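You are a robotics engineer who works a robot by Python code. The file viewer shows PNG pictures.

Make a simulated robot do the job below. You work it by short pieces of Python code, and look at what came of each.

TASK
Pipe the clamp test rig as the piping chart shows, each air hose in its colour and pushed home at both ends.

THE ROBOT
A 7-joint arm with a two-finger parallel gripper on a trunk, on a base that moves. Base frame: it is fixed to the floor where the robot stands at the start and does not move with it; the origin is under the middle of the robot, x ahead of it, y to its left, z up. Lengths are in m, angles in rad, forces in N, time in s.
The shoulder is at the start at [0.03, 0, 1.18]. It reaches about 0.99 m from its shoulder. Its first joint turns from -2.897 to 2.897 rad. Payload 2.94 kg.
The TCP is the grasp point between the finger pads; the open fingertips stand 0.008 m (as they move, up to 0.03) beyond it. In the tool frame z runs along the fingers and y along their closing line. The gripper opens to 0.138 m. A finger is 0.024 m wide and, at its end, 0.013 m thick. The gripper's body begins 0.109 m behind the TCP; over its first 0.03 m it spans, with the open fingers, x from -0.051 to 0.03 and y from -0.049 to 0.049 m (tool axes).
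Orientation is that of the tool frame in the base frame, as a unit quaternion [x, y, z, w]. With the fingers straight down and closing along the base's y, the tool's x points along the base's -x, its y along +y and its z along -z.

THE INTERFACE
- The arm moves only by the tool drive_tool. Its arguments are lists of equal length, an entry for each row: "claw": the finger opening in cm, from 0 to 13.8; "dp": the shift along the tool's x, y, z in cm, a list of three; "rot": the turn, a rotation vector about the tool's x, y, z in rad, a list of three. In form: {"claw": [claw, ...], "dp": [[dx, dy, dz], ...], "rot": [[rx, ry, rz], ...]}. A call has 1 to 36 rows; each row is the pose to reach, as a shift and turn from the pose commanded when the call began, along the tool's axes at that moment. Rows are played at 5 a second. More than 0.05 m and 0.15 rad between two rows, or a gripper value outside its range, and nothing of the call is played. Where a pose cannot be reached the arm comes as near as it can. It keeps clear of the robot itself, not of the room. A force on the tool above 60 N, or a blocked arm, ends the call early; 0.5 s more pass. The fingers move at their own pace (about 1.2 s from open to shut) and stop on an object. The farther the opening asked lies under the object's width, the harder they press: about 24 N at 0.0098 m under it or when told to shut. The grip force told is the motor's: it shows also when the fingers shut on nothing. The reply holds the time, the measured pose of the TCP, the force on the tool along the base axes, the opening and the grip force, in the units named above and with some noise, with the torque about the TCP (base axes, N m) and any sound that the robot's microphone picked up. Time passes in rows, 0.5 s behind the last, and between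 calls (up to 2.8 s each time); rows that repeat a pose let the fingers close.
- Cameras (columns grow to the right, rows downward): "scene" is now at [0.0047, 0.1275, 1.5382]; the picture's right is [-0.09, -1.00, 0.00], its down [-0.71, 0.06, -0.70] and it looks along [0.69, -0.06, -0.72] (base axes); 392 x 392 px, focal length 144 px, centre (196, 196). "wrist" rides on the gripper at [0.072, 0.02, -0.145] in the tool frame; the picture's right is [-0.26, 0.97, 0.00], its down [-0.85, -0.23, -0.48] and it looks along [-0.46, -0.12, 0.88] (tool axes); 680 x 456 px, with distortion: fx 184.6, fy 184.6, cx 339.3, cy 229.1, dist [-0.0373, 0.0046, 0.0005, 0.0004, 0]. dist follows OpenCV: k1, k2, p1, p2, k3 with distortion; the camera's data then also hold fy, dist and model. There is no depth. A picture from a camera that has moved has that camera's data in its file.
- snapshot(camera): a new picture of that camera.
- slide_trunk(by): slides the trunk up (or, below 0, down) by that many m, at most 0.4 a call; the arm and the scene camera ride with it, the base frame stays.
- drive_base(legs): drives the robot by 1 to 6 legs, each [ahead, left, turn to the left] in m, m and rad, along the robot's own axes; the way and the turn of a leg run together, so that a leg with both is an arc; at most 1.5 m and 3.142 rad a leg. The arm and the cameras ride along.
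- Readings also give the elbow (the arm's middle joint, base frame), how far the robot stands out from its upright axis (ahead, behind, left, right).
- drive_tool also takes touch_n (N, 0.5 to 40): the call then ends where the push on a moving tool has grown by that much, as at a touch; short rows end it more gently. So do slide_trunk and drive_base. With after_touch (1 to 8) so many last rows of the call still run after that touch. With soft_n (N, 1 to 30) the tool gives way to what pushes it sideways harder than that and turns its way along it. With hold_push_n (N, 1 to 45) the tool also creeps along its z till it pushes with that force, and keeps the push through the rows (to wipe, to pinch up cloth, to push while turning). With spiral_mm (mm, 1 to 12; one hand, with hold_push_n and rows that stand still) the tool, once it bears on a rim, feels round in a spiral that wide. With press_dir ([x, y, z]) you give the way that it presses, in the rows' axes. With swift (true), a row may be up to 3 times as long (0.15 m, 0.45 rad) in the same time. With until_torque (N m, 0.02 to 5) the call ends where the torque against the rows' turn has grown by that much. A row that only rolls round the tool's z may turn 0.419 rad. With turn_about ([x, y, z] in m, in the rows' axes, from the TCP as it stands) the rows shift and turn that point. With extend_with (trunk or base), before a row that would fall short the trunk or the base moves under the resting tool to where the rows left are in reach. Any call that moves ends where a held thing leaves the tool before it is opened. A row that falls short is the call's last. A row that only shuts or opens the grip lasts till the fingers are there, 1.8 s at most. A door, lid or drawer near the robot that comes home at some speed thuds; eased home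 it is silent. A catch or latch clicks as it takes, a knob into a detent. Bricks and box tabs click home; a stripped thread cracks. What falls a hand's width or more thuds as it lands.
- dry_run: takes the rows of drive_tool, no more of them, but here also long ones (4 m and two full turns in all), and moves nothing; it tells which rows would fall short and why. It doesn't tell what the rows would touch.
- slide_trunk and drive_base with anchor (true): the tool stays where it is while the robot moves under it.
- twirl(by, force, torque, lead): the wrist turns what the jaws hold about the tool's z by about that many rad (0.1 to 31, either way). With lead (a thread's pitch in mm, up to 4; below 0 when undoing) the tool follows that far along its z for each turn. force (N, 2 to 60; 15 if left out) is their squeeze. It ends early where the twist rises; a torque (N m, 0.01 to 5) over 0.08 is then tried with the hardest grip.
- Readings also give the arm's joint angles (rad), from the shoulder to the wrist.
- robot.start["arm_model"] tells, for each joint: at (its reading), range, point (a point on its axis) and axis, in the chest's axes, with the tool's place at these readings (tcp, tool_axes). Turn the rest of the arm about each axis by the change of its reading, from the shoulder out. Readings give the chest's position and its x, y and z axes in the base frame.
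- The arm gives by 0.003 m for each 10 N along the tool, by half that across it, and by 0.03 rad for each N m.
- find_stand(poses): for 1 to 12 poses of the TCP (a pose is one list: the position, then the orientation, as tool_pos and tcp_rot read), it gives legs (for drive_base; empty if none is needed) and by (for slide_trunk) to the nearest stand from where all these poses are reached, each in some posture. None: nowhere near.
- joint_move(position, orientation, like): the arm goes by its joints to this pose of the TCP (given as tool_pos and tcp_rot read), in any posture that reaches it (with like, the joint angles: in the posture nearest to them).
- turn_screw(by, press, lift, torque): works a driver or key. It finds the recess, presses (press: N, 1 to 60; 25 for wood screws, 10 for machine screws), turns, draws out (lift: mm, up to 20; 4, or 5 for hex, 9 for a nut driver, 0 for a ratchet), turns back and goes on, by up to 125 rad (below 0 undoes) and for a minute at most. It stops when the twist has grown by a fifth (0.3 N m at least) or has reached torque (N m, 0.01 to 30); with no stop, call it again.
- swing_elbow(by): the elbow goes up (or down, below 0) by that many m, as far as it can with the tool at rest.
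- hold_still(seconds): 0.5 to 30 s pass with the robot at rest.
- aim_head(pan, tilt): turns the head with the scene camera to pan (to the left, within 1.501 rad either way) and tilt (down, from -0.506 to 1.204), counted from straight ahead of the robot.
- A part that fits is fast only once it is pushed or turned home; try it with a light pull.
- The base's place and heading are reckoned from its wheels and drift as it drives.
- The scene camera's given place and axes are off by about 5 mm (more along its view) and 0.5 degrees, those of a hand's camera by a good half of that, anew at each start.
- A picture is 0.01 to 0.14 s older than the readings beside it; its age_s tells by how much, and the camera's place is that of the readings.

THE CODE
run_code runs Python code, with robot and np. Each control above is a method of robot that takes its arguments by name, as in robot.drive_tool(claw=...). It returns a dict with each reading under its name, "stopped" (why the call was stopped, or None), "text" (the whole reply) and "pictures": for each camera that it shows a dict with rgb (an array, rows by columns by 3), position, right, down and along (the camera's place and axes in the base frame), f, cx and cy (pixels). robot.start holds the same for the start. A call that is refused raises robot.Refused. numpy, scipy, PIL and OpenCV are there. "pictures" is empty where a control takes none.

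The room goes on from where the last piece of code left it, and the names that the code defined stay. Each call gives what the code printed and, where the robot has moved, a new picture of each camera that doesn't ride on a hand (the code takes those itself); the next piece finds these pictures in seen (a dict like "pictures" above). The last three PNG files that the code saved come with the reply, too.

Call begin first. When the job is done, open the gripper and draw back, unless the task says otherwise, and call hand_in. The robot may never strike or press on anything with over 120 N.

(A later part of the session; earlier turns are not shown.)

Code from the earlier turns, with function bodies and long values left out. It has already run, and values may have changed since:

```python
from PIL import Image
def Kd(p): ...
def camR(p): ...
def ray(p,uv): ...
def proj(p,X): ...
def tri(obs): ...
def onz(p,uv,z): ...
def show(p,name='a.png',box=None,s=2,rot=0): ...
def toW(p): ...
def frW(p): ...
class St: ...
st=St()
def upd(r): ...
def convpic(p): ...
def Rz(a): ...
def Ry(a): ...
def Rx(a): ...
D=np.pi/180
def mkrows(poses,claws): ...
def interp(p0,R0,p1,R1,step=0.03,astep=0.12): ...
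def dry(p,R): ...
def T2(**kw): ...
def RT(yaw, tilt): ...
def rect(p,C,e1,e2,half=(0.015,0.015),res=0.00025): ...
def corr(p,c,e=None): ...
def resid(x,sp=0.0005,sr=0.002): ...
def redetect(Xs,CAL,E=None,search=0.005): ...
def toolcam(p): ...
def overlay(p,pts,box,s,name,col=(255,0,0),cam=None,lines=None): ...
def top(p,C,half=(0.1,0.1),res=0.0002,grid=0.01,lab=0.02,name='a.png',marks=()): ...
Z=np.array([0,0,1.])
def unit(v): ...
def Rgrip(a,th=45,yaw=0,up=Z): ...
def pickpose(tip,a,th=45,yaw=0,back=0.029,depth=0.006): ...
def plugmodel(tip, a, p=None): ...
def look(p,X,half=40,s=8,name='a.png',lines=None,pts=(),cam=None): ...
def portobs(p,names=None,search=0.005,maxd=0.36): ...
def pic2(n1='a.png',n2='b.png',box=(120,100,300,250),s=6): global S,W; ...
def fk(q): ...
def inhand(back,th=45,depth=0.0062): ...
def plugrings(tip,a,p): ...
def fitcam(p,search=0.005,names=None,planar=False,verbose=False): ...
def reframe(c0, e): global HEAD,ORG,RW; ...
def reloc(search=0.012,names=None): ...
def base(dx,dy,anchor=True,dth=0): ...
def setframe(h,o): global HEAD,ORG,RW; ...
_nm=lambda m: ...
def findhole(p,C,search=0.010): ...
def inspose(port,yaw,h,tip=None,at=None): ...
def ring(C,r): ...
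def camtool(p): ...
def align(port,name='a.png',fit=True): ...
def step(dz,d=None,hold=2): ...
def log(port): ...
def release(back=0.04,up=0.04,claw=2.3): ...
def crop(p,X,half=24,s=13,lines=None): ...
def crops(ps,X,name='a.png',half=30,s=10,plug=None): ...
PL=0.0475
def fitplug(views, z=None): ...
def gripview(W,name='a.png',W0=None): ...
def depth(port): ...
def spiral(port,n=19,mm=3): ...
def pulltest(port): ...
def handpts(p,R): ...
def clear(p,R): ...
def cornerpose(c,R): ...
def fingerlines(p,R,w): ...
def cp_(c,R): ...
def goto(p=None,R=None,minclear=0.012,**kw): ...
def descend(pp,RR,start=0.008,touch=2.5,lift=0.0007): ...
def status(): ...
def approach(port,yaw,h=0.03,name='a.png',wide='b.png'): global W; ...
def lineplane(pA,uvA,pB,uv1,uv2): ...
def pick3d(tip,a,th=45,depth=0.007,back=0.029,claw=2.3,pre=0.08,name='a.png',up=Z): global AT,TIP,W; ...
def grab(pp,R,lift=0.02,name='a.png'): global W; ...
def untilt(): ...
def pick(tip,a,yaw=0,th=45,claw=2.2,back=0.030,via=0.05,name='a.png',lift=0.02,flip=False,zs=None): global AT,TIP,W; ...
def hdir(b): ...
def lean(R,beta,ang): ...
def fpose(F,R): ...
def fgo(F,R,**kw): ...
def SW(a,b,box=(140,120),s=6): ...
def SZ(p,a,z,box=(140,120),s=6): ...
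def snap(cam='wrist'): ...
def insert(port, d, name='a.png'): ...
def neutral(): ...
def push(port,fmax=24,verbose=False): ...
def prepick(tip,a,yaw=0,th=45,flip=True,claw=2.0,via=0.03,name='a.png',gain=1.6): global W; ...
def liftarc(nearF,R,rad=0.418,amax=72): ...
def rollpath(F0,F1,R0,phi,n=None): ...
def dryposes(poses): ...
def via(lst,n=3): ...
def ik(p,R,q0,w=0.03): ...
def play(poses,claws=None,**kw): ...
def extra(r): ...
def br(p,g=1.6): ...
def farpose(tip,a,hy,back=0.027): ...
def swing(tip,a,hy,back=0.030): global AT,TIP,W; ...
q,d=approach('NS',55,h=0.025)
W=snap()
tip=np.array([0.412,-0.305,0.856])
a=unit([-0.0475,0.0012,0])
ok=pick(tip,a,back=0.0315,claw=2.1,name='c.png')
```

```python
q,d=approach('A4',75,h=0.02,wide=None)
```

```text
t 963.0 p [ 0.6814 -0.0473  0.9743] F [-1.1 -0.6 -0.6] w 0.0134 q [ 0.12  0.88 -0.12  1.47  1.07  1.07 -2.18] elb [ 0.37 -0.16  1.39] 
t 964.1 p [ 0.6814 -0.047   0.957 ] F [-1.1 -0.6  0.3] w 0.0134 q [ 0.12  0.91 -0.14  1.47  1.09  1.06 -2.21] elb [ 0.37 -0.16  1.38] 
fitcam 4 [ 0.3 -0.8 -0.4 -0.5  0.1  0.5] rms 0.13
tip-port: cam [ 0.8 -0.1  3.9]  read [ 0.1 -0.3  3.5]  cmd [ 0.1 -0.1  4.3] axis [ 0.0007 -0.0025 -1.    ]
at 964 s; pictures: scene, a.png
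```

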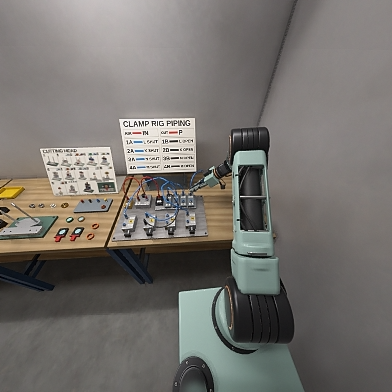

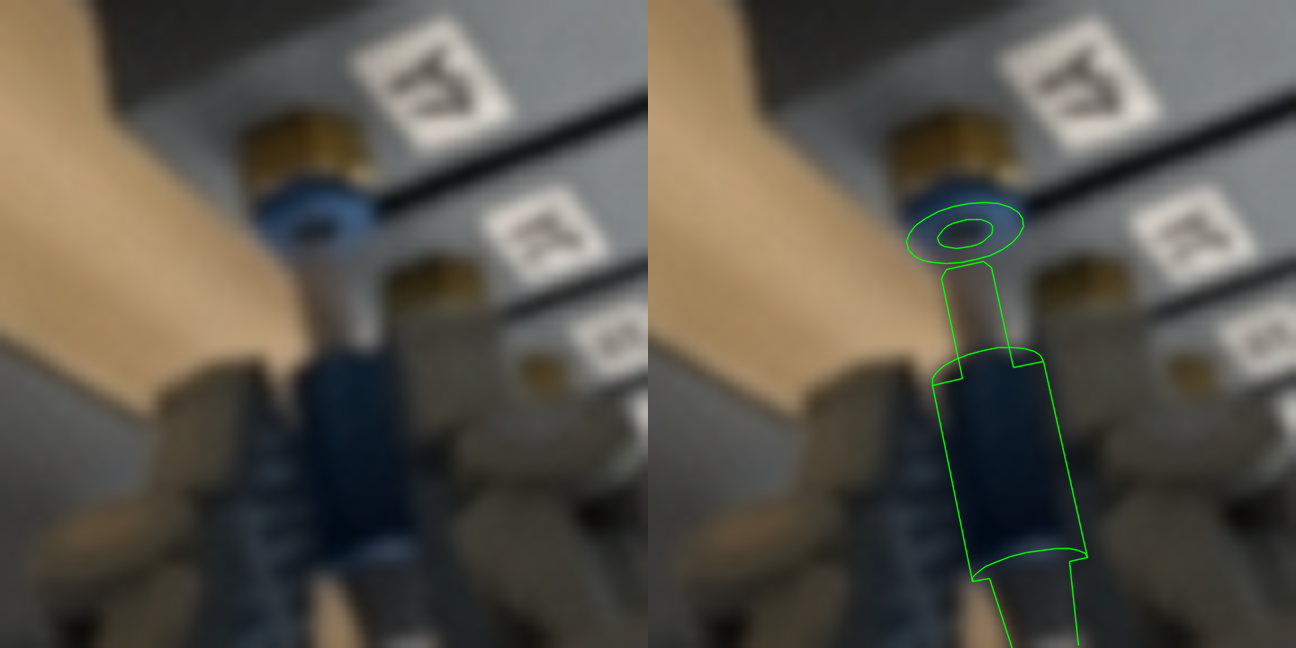

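```python
ok=insert('A4',d,name='c.png')
if ok:
    release(0.06,0.04)
    goto([0.65,-0.17,1.06],RT(70,30),hold=2); status()
    pic2()
```

```text
try 0 0
1:-0 -1:-0 -2:1 -4:4 -5:8
 cmd [ 0.   0.  -5.5] read [-0.6  0.7 -1.2] F [-2.   0.3  7.9] T [0.17 0.03 0.06] w 0.0134 []
RIM?
try 1.3 0
1:-0 -1:-1 -2:0 -4:3 -5:1 -7:4 -8:5 -10:4 -11:6 -13:8 -14:10 -16:11 -17:13 -19:15 -20:12['heard: snap']
 cmd [  0.3   1.3 -20.5] read [  0.2   2.  -14.8] F [-0.4  0.5 12. ] T [ 0.31 -0.05 -0.01] w 0.0134 ['heard: snap']
 cmd [  0.3   1.3 -11.5] read [  0.1   1.6 -14.9] F [ 1.  -1.1 -8.2] T [-0.17  0.01 -0.01] w 0.0134 []
HELD
fitcam 2 [ 0.9 -0.6 -0.8 -0.6 -0.1 -0.3] rms 0.02
tip-port: cam [  0.5   2.2 -15.2]  read [  0.1   1.7 -14.9]  cmd [  0.3   1.3 -15.6] axis [ 0.0009 -0.002  -1.    ]
RESULT A4 ok
t 991.8 p [ 0.6674 -0.1037  0.9812] F [ 0.4 -0.7  0.5] w 0.023 q [ 0.2   0.86 -0.17  1.48  1.04  1.15 -2.24] elb [ 0.36 -0.18  1.39] 
t 993.3 p [ 0.6488 -0.1696  1.0613] F [-0.5 -0.3  0. ] w 0.023 q [ 0.11  0.67 -0.32  1.46  0.8   1.19 -1.96] elb [ 0.32 -0.15  1.44]
at 993 s; pictures: scene, c.png, a.png, b.png
```

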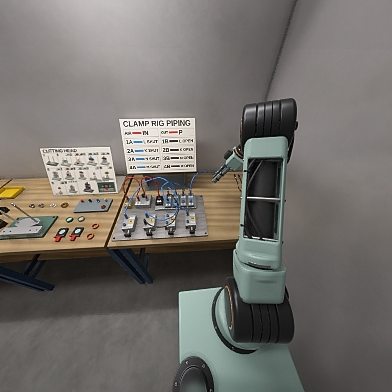

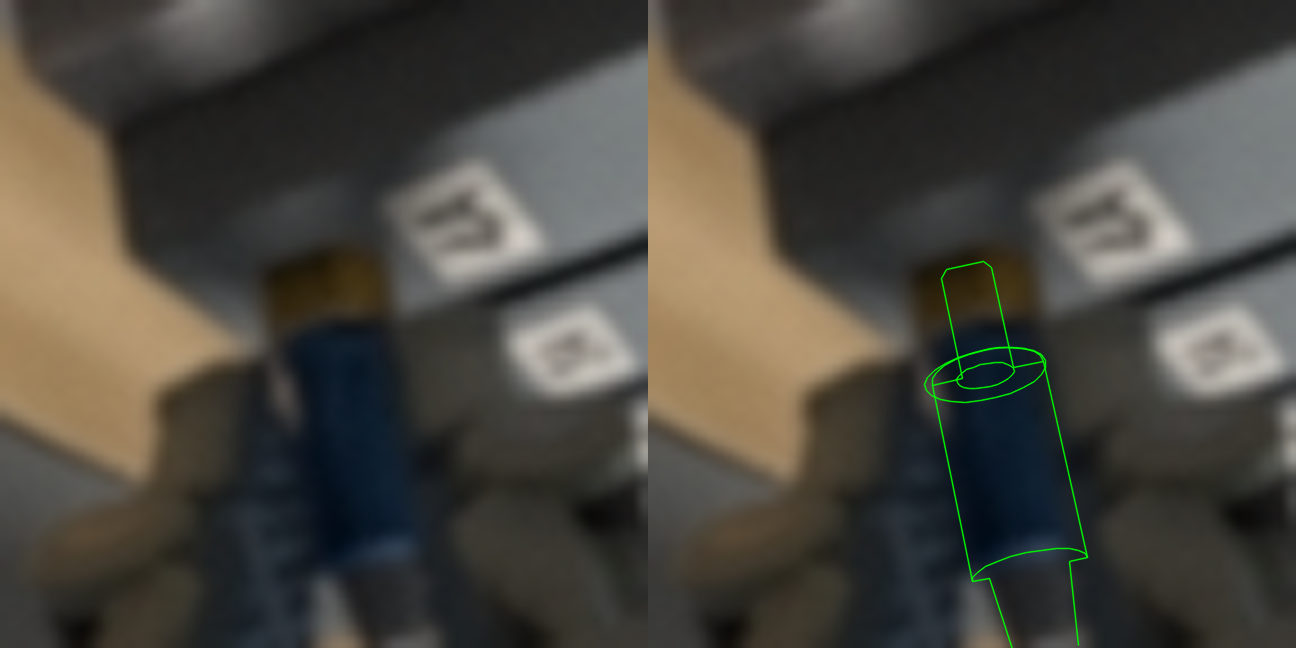

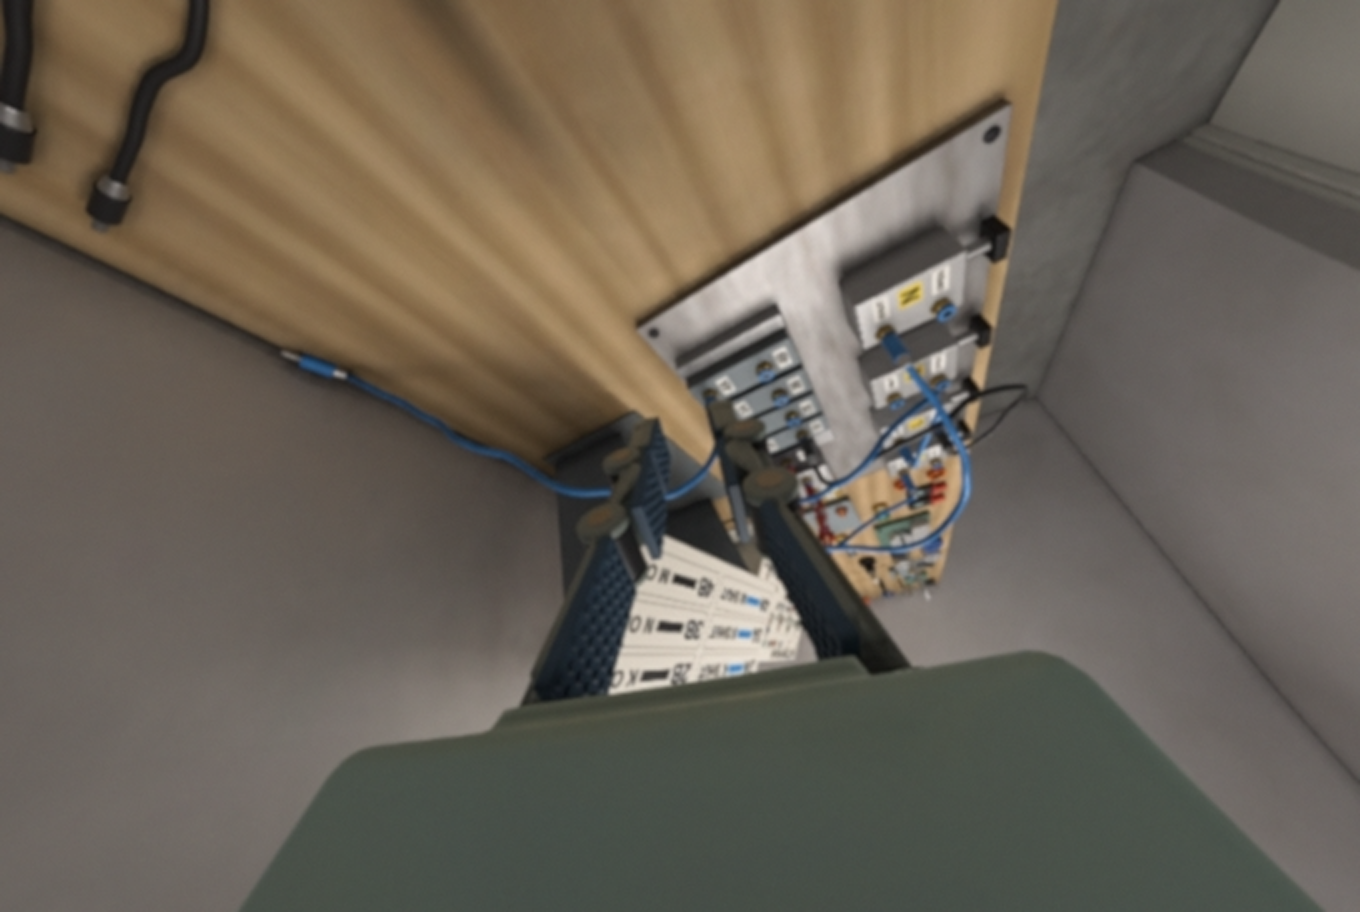

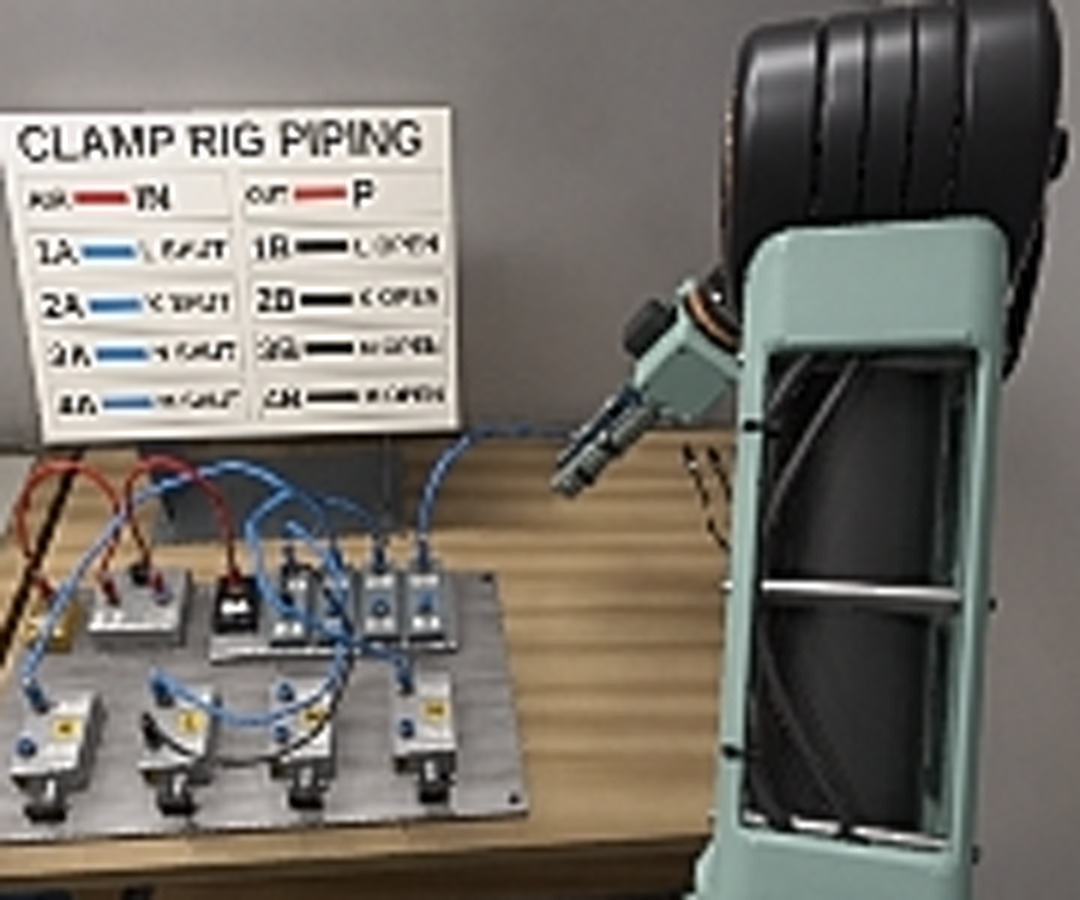

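```python
tip,a=fitplug([(W,(140.5,176),(174.5,187.8))],z=0.856)
print('rear edge',onz(W,(0,107),0.85),onz(W,(130,171),0.85),onz(W,(270,232),0.85))
pp,RR=farpose(tip,a,-25); print(pp,clear(pp,RR))
goto([0.66,-0.22,1.08],RT(110,0),claw=4.6); goto([0.74,-0.24,1.03],RT(152,-35))
goto(pp+np.array([-0.06,0.01,0.08]),RR); goto(pp+np.array([-0.035,0.015,0.04]),RR,step=0.02,hold=3); status()
W=snap(); crops([br(W,1.5)],tip-a*0.024,half=45,s=9,plug=(tip,a)); show(br(W,1.3),'b.png')
```

```text
len 0.04874551033629364
tip [ 0.966  -0.2828  0.856 ] a [ 0.2191 -0.9757  0.    ] pitch -0.0 yaw -77.3
rear edge [ 0.9643 -0.4183  0.85  ] [ 0.9735 -0.2976  0.85  ] [ 0.9612 -0.0057  0.85  ]
[ 0.9487 -0.2511  0.879 ] {'chart': np.float64(0.035), 'wall': np.float64(0.206), 'reach': np.float64(0.717)}
t 1000.4 p [ 0.9139 -0.2361  0.9185] F [ 0.6 -0.2 -1. ] w 0.0456 q [-0.09  1.28 -0.37  0.86 -0.09  0.32 -2.52] elb [ 0.42 -0.1   1.26]
at 1000 s; pictures: scene, a.png, b.png
```

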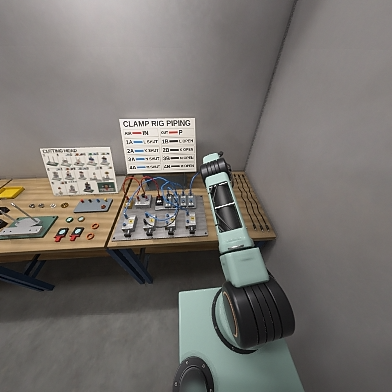

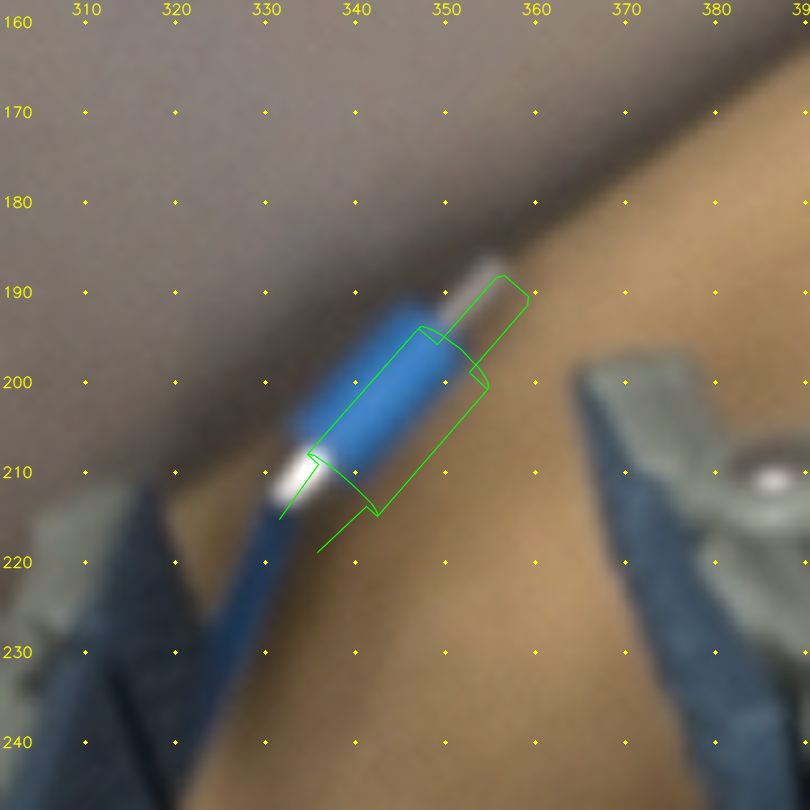

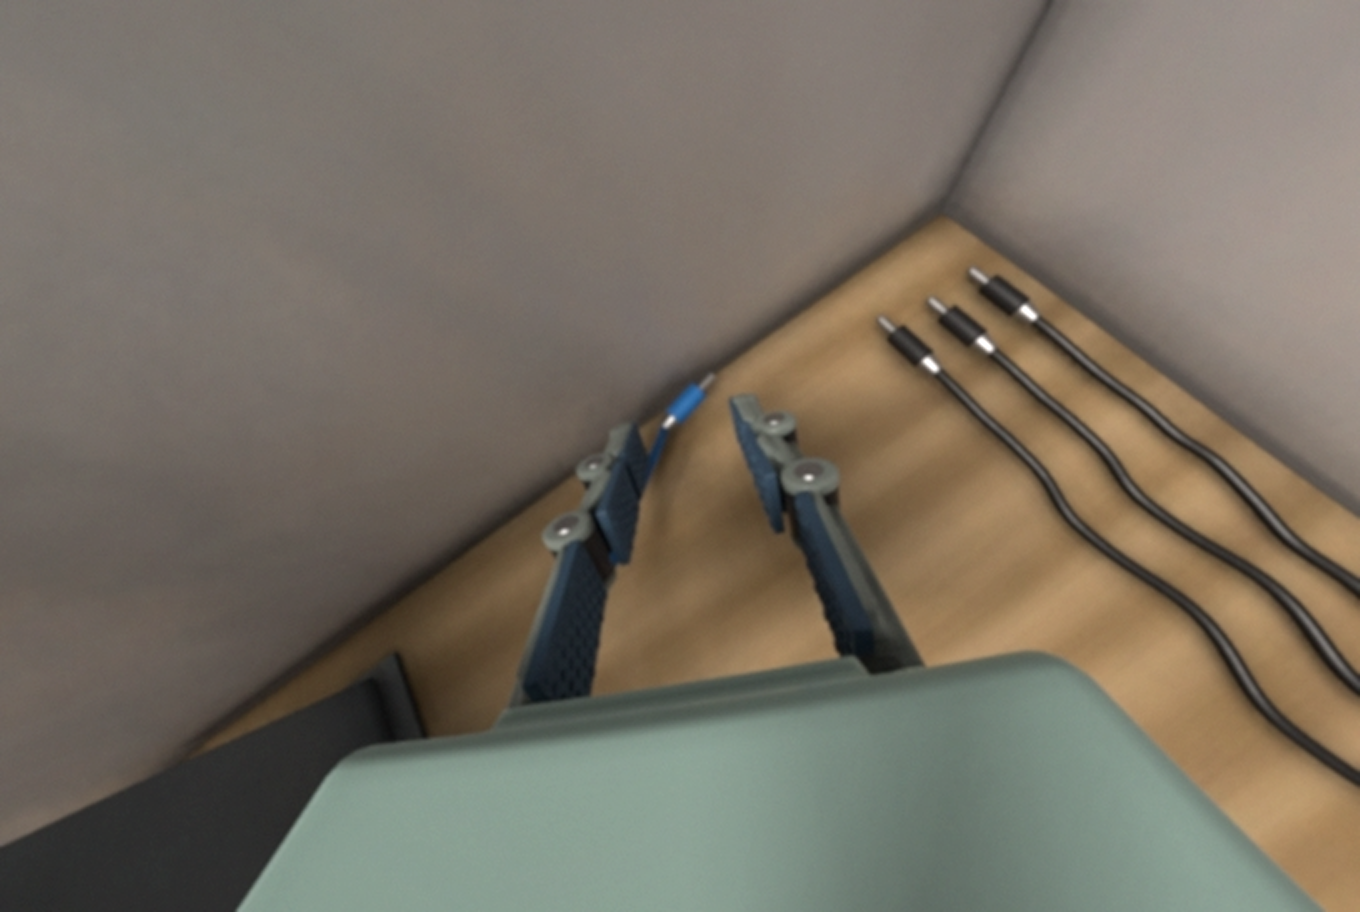

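```python
tip,a=fitplug([(W,(355.5,186.8),(331.8,213.3))],z=0.856)
Fe=tip-a*PL; H=onz(W,(324.5,234),0.864); print(Fe,H,np.linalg.norm(H-Fe),np.arctan2((Fe-H)[1],(Fe-H)[0])/D)
hd=unit((Fe-H)*[1,1,0]); G=Fe-hd*0.032; G[2]=0.856
pp,RR=farpose(G+hd*0.03,hd,-28,back=0.03); print(pp,clear(pp,RR)); print('finger max x',handpts(pp,RR)[:,0].max())
goto(pp+Z*0.035,RR,claw=2.6,step=0.02,hold=2); status()
W=snap(); show(br(W,1.4),'a.png',box=(280,170,400,290),s=6)
```

```text
len 0.04612615538801377
tip [ 0.971  -0.2833  0.856 ] a [ 0.2074 -0.9783  0.    ] pitch -0.0 yaw -78.0
[ 0.9611 -0.2368  0.856 ] [ 0.942  -0.2152  0.864 ] 0.029957674954357597 -48.511027557971126
[ 0.9289 -0.207   0.879 ] {'chart': np.float64(0.004), 'wall': np.float64(0.248), 'reach': np.float64(0.697)}
finger max x 0.966848646813344
Traceback (most recent call last):
  File "code167", line 5, in <module>
    goto(pp+Z*0.035,RR,claw=2.6,step=0.02,hold=2); status()
    ~~~~^^^^^^^^^^^^^^^^^^^^^^^^^^^^^^^^^^^^^^^^^
  File "code50", line 8, in goto
    if c['chart']<min(minclear,c0['chart']-0.0005) or c['wall']<min(minclear,c0['wall']-0.0005): raise RuntimeError('clearance %s at %s'%(c,pi))
                                                                                                 ^^^^^^^^^^^^^^^^^^^^^^^^^^^^^^^^^^^^^^^^^^^^^^^
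RuntimeError: clearance {'chart': np.float64(0.005), 'wall': np.float64(0.248), 'reach': np.float64(0.693)} at [ 0.9289 -0.207   0.914 ]
at 1000 s; pictures: none, as the robot has not moved
```

```python
pp,RR=farpose(G+hd*0.03,hd,-15,back=0.03); print(pp,clear(pp,RR)); print('finger max x',handpts(pp,RR)[:,0].max())
goto(pp+Z*0.035,RR,claw=3.2,step=0.02,hold=2); status()
W=snap(); show(br(W,1.4),'a.png',box=(280,170,400,290),s=6)
```

```text
[ 0.9279 -0.2096  0.879 ] {'chart': np.float64(0.034), 'wall': np.float64(0.242), 'reach': np.float64(0.682)}
finger max x 0.9630081235299086
t 1001.4 p [ 0.9281 -0.2085  0.9139] F [0.  0.9 0. ] w 0.0315 q [-0.    1.29 -0.18  0.82 -0.14  0.28 -2.74] elb [ 0.42 -0.12  1.25]
at 1001 s; pictures: scene, a.png
```

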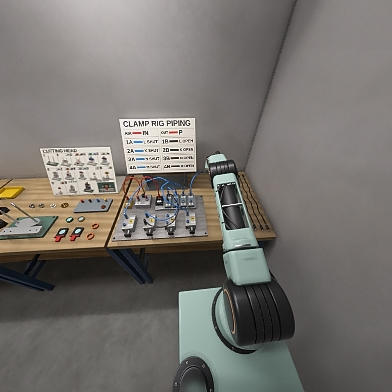

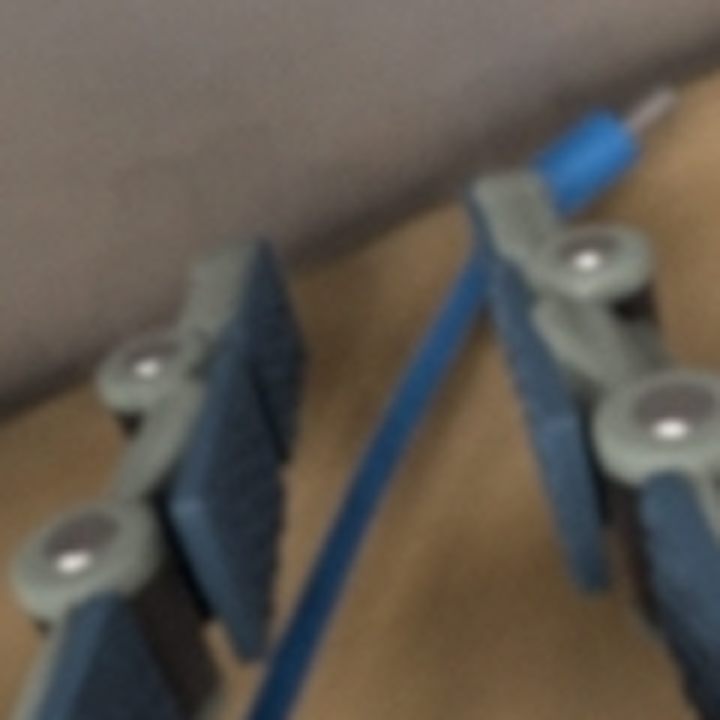

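```python
r=goto(pp+Z*0.002,RR,step=0.003,touch_n=2.5); print(r['stopped']); status()
goto(claw=0.2,hold=3); print(st.w)
goto(st.cp+np.array([-0.02,-0.012,0.004]),step=0.008,hold=1); status()
Wm=snap()
goto(np.array([0.858,-0.27,0.884]),RT(150,-45),step=0.012,hold=2); status()
Wn=snap()
goto(claw=3.0,hold=6); status(); W=snap()
Image.fromarray(np.hstack([overlay(br(w,1.4),(),(280,150,420,290),3,None) for w in (Wm,Wn,W)])).save('a.png')
```

```text
None
t 1004.1 p [ 0.929  -0.2101  0.8813] F [0.3 1.4 0.4] w 0.0315 q [-0.    1.35 -0.18  0.78 -0.14  0.26 -2.72] elb [ 0.43 -0.12  1.23] 
0.0055
t 1007.0 p [ 0.9087 -0.2233  0.8858] F [ 0.7 -0.2 -0.6] w 0.005 q [ 0.01  1.27 -0.18  0.94 -0.16  0.17 -2.72] elb [ 0.42 -0.12  1.26] 
t 1009.1 p [ 0.8574 -0.27    0.8827] F [ 0.7  1.4 -0.4] w 0.005 q [-0.17  1.23 -0.49  1.15 -0.04  0.14 -2.42] elb [ 0.42 -0.07  1.27] 
t 1010.9 p [ 0.8575 -0.2701  0.8826] F [ 0.3 -0.3  0.4] w 0.03 q [-0.17  1.23 -0.49  1.15 -0.04  0.14 -2.42] elb [ 0.42 -0.07  1.27]
at 1011 s; pictures: scene, a.png
```

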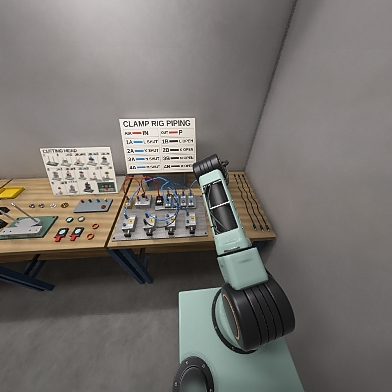

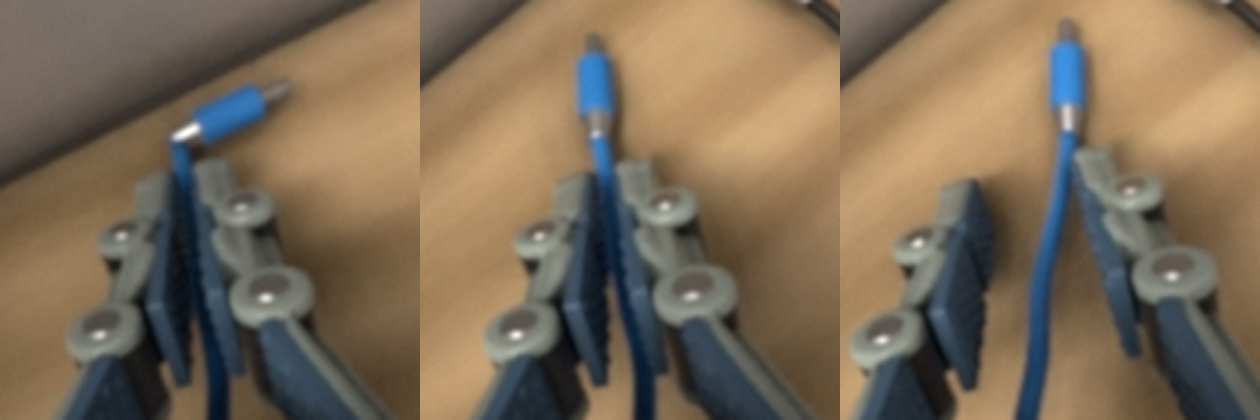

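```python
goto(st.cp+np.array([0.015,-0.012,0.035]),step=0.01,hold=6); status()
W=snap(); X=onz(W,(352,200),0.856); crops([br(W,1.4)],np.array([0.91,-0.315,0.856]),half=45,s=9)
```

```text
t 1013.0 p [ 0.8717 -0.2815  0.9195] F [-0.  -0.8  0.6] w 0.03 q [-0.11  1.19 -0.44  1.09 -0.08  0.22 -2.46] elb [ 0.41 -0.09  1.29]
at 1013 s; pictures: scene, a.png
```

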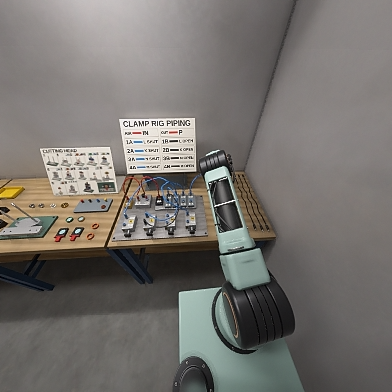

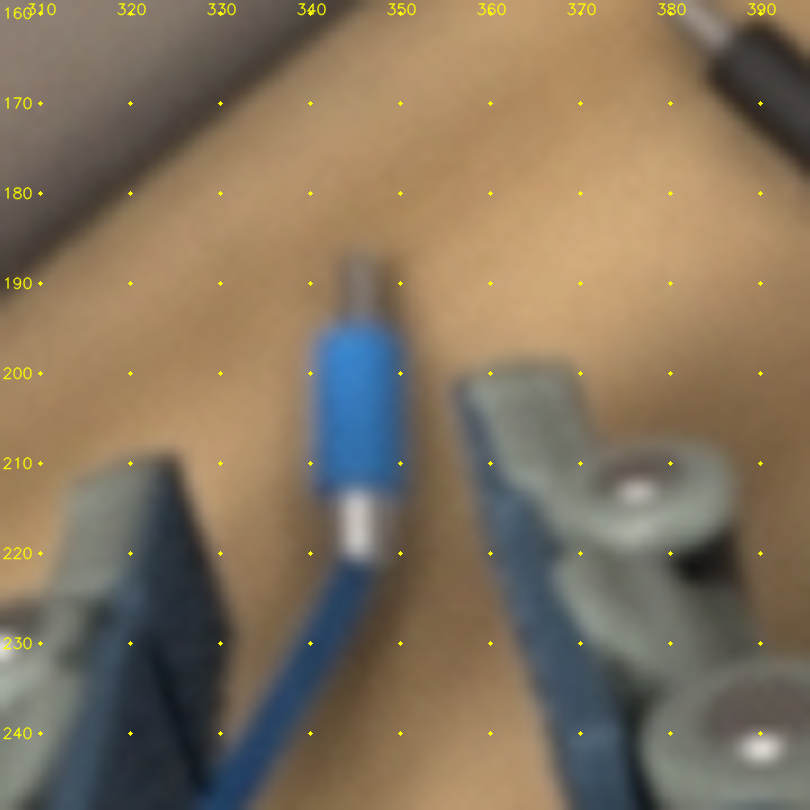

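```python
tip,a=fitplug([(W,(345.6,185.7),(345.6,220.8))],z=0.856)
yw=max(0,-35-np.arctan2(a[1],a[0])/D); print(clear(*pickpose(tip,a,yaw=yw)))
ok=pick(tip,a,yaw=yw,back=0.0305,claw=2.4,via=0.03,name='c.png'); print(ok)
if ok:
    way=[([0.83,-0.30,0.95],RT(140,-45)),([0.72,-0.28,1.04],RT(115,-30)),([0.61,-0.19,1.12],RT(80,-5)),([0.56,-0.05,1.16],RT(45,10))]
    print(dryposes(via(way)))
    for F,R in way: fgo(F,R)
    base(-0.10,0.05,anchor=True)
    fgo([0.51,0.09,1.13],RT(10,35),hold=3)
    pic2()
```

```text
len 0.048449389231195725
tip [ 0.9343 -0.3274  0.856 ] a [ 0.7514 -0.6598  0.    ] pitch -0.0 yaw -41.3
{'chart': np.float64(0.061), 'wall': np.float64(0.152), 'reach': np.float64(0.687)}
pick [ 0.9011 -0.3001  0.879 ] {'chart': np.float64(0.061), 'wall': np.float64(0.153), 'reach': np.float64(0.686)}
touch dz -0.0001
t 1019.6 p [ 0.9042 -0.3     0.8992] F [-0.4  0.1 -0.1] w 0.0131 q [-0.06  1.36 -0.47  0.77 -0.07  0.39 -2.36] elb [ 0.43 -0.11  1.23] 
True
every row is in reach
t 1021.3 p [ 0.8323 -0.3022  0.9737] F [ 0.4  0.1 -0.3] w 0.0131 q [-0.21  1.07 -0.56  1.23 -0.1   0.3  -2.28] elb [ 0.4  -0.07  1.33] 
t 1023.4 p [ 0.7251 -0.291   1.0612] F [-0.2  0.1  0.1] w 0.0131 q [-0.27  0.83 -0.62  1.28  0.01  0.84 -2.12] elb [ 0.35 -0.06  1.4 ] 
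t 1025.7 p [ 0.6064 -0.2064  1.1361] F [-0.2 -0.1 -0.4] w 0.0131 q [-0.3   0.57 -0.65  1.4   0.26  1.28 -1.73] elb [ 0.28 -0.08  1.47] 
t 1027.8 p [ 0.5452 -0.0658  1.1676] F [-0.4 -0.  -0.7] w 0.0131 q [-0.66  0.24 -0.73  1.74  0.32  1.12 -0.95] elb [ 0.17 -0.07  1.53] 
[] chest [-0.0613 -0.0698  1.1815]
t 1030.6 p [ 0.5451 -0.0654  1.1673] F [0.  0.  0.4] w 0.0131 q [-0.39  0.55 -0.69  1.35  0.51  1.28 -1.12] elb [ 0.17 -0.01  1.48] 
t 1033.1 p [0.4852 0.0858 1.1307] F [-0.  -0.2  0.7] w 0.0131 q [-1.18  0.22 -0.94  2.07  0.29  0.35 -0.1 ] elb [0.03 0.01 1.53]
at 1033 s; pictures: scene, c.png, a.png, b.png
```

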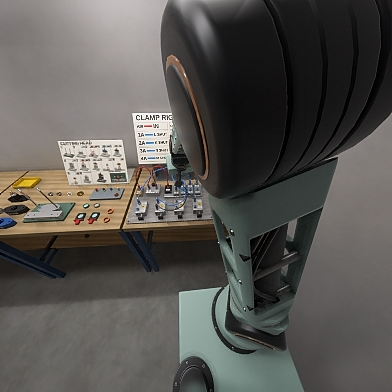

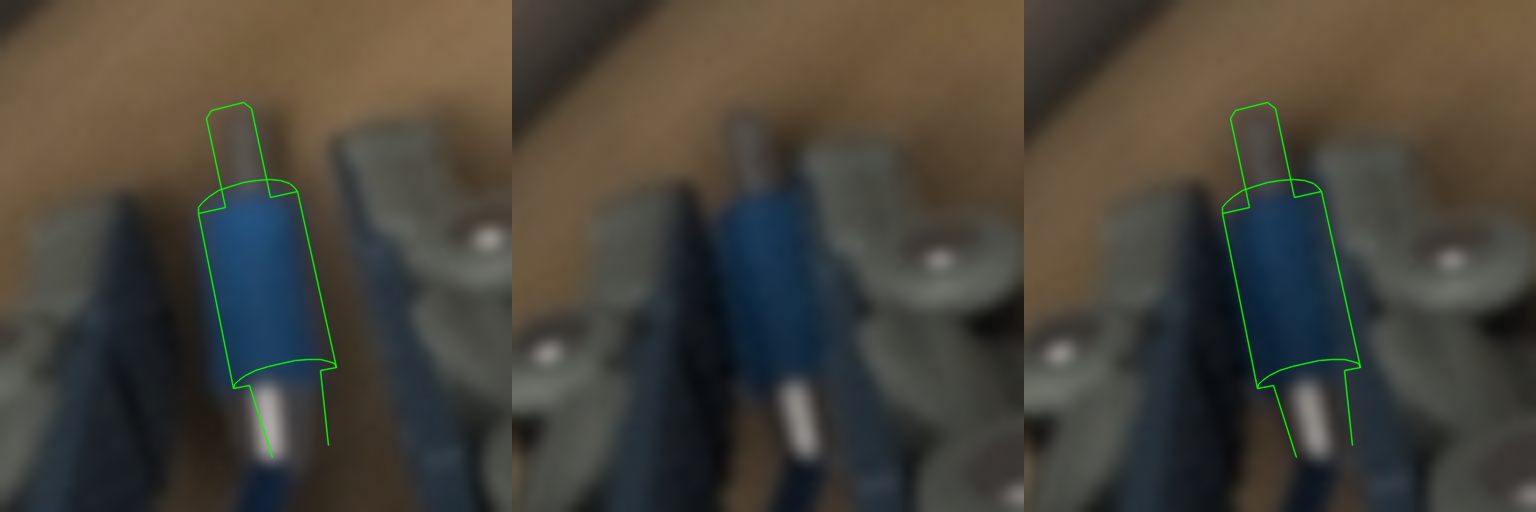

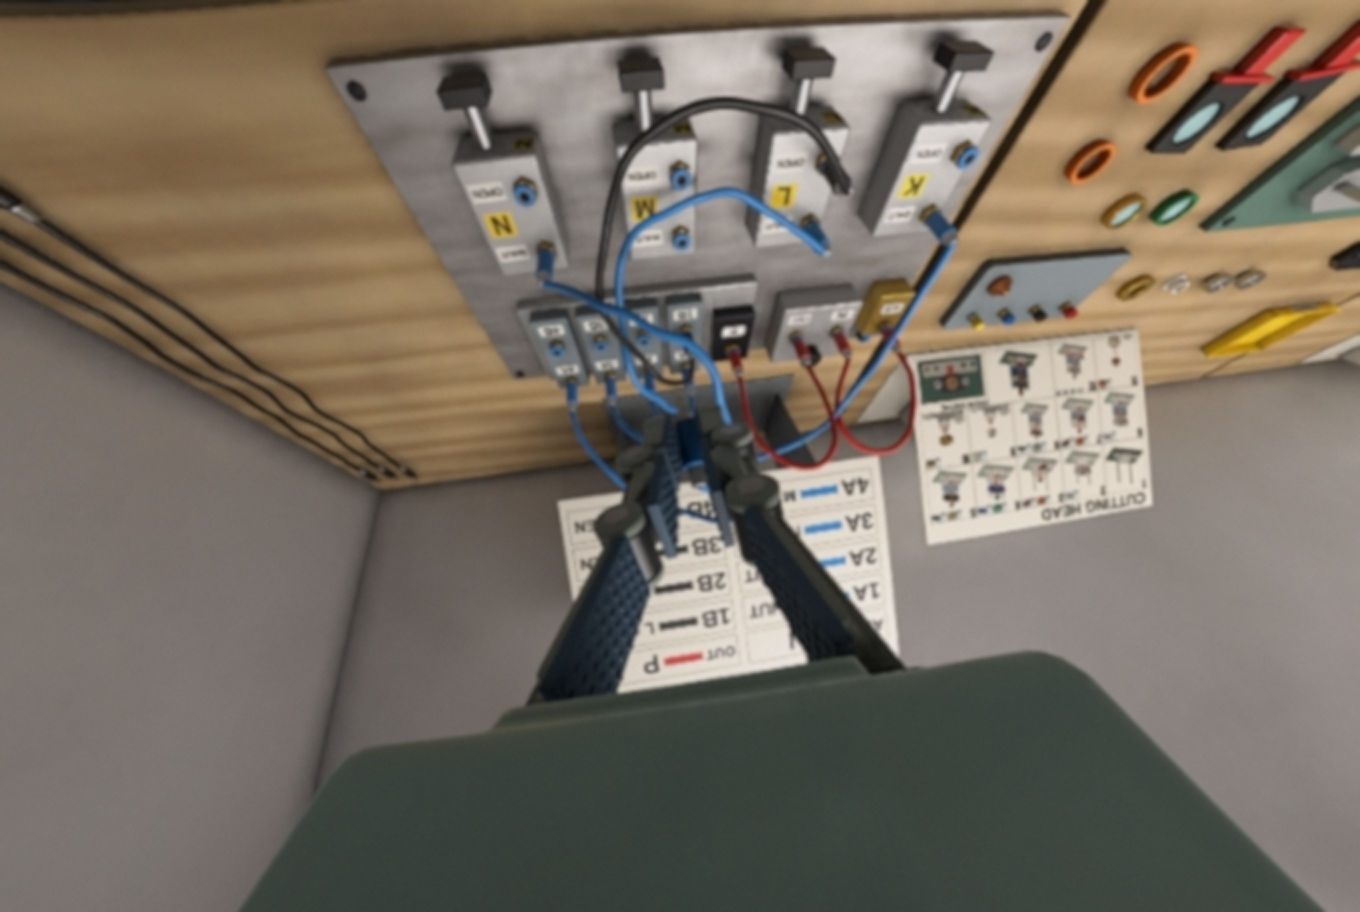

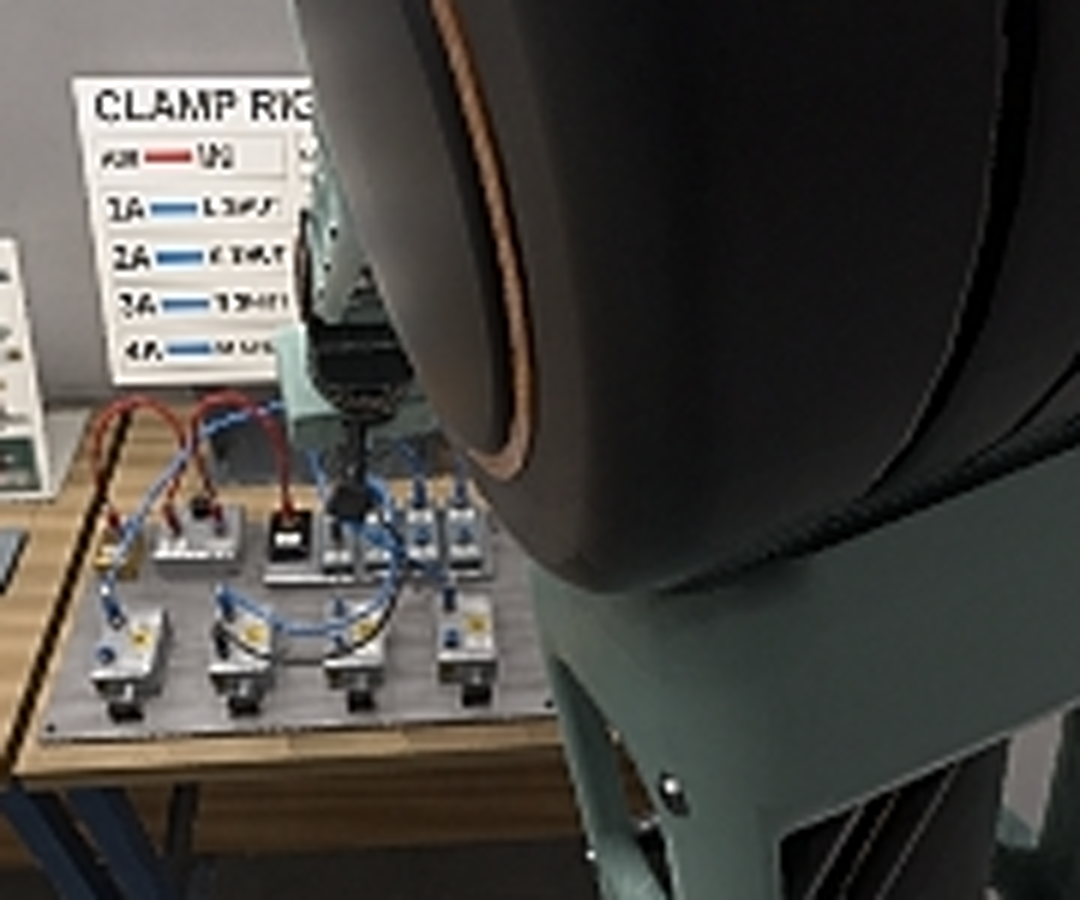

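```python
TIP,AT=inhand(0.0292,depth=0.0061)
base(-0.06,0,anchor=True)
fgo([0.512,0.115,1.05],RT(5,45),hold=3)
p=reloc(0.012); p=reloc(0.005)
fgo([0.518,0.115,1.005],RT(5,45),step=0.012,hold=3)
pic2()
```

```text
[] chest [-0.1203 -0.0705  1.1835]
t 1035.5 p [0.4867 0.0865 1.1303] F [ 0.4  0.3 -0.5] w 0.0131 q [-0.92  0.36 -0.76  1.88  0.46  0.41 -0.27] elb [0.02 0.04 1.51] 
t 1037.2 p [0.4866 0.1129 1.045 ] F [-0.4 -0.4  0.9] w 0.0131 q [-0.78  0.47 -0.44  2.06  0.61 -0.11 -0.26] elb [0.05 0.05 1.49] 
fitcam 6 [-0.1  0.3  0.3 -0.5  0.3 -5. ] rms 0.09
fitcam 6 [-0.1 -0.   0.2 -0.5 -0.2 -0. ] rms 0.15
t 1038.9 p [0.4935 0.1136 1.001 ] F [-1.   0.2  0. ] w 0.0131 q [-0.62  0.56 -0.28  2.05  0.52 -0.22 -0.19] elb [0.09 0.05 1.47]
at 1039 s; pictures: scene, a.png, b.png
```

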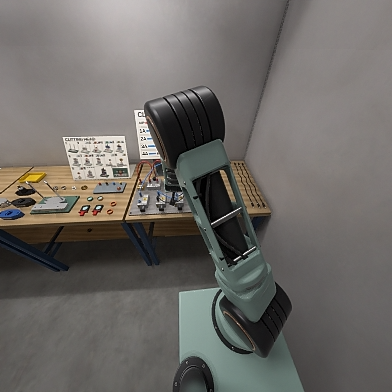

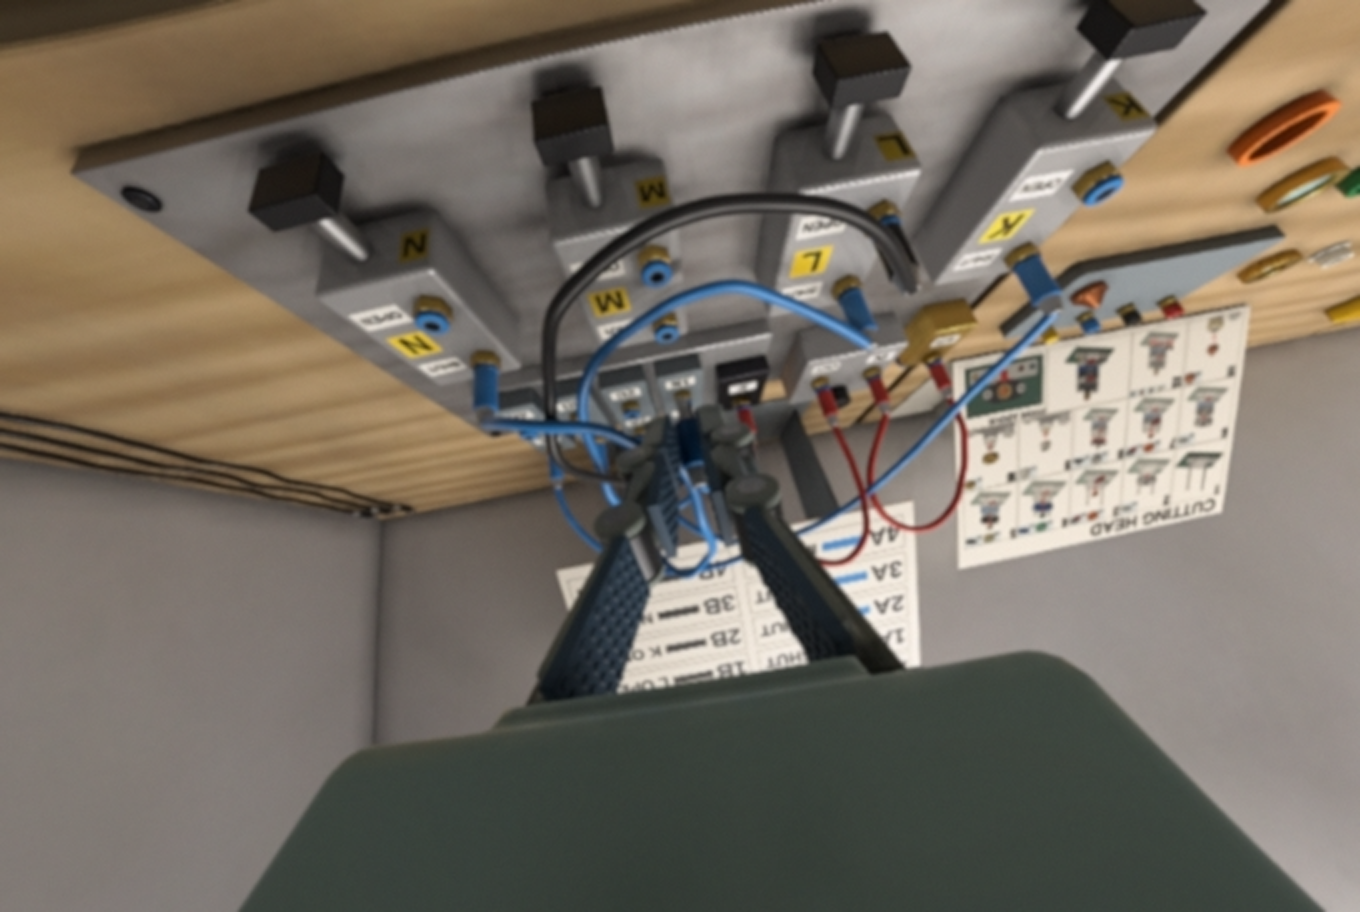

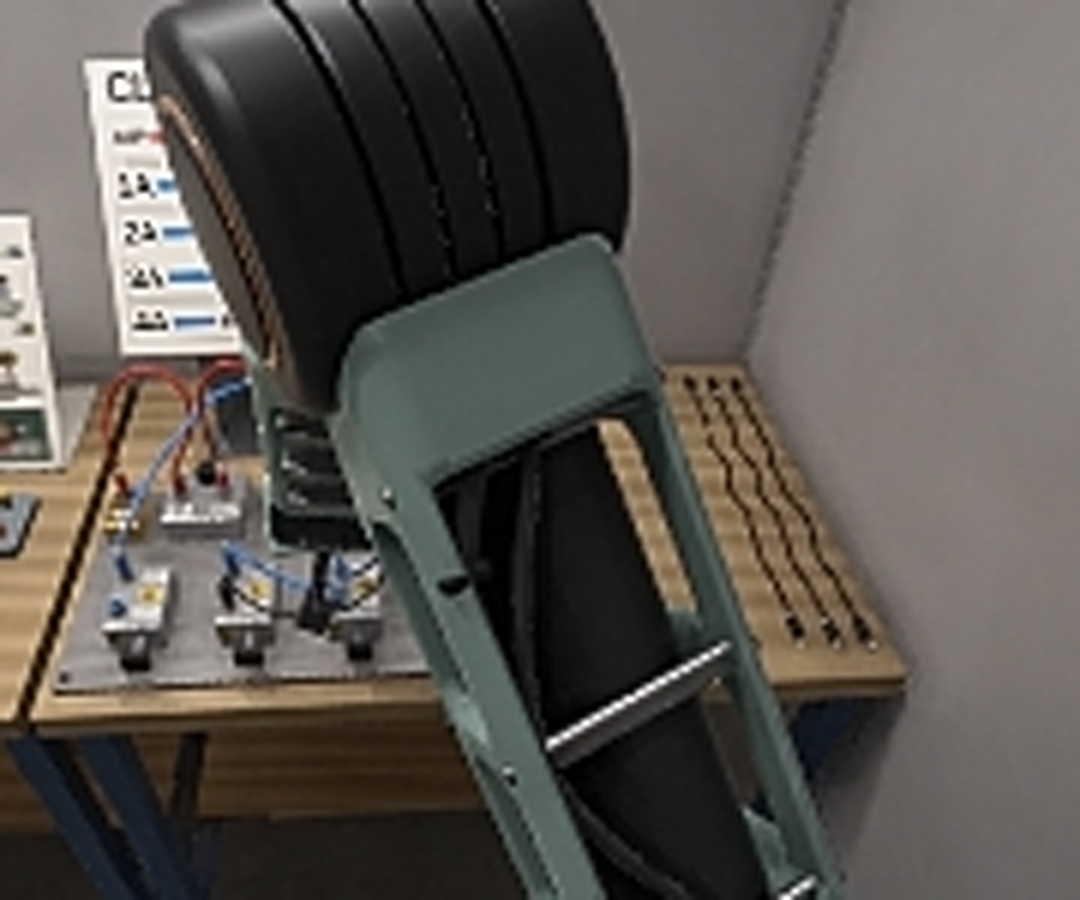

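```python
q,d=approach('MS',5,h=0.022)
```

```text
t 1039.9 p [0.5054 0.1114 0.9762] F [0.3 0.1 0.1] w 0.0131 q [-0.55  0.62 -0.2   2.02  0.46 -0.26 -0.16] elb [0.12 0.05 1.46] 
t 1040.9 p [0.5036 0.112  0.9606] F [-0.3  0.4  0. ] w 0.0131 q [-0.52  0.66 -0.18  2.02  0.44 -0.3  -0.14] elb [0.12 0.05 1.44] 
tip-port: cam [ 1.  -0.7  4.8]  read [-0.7  0.1  5.2]  cmd [-0.3  0.   5.1] axis [-0.0022 -0.0027 -1.    ]
at 1041 s; pictures: scene, b.png, a.png
```

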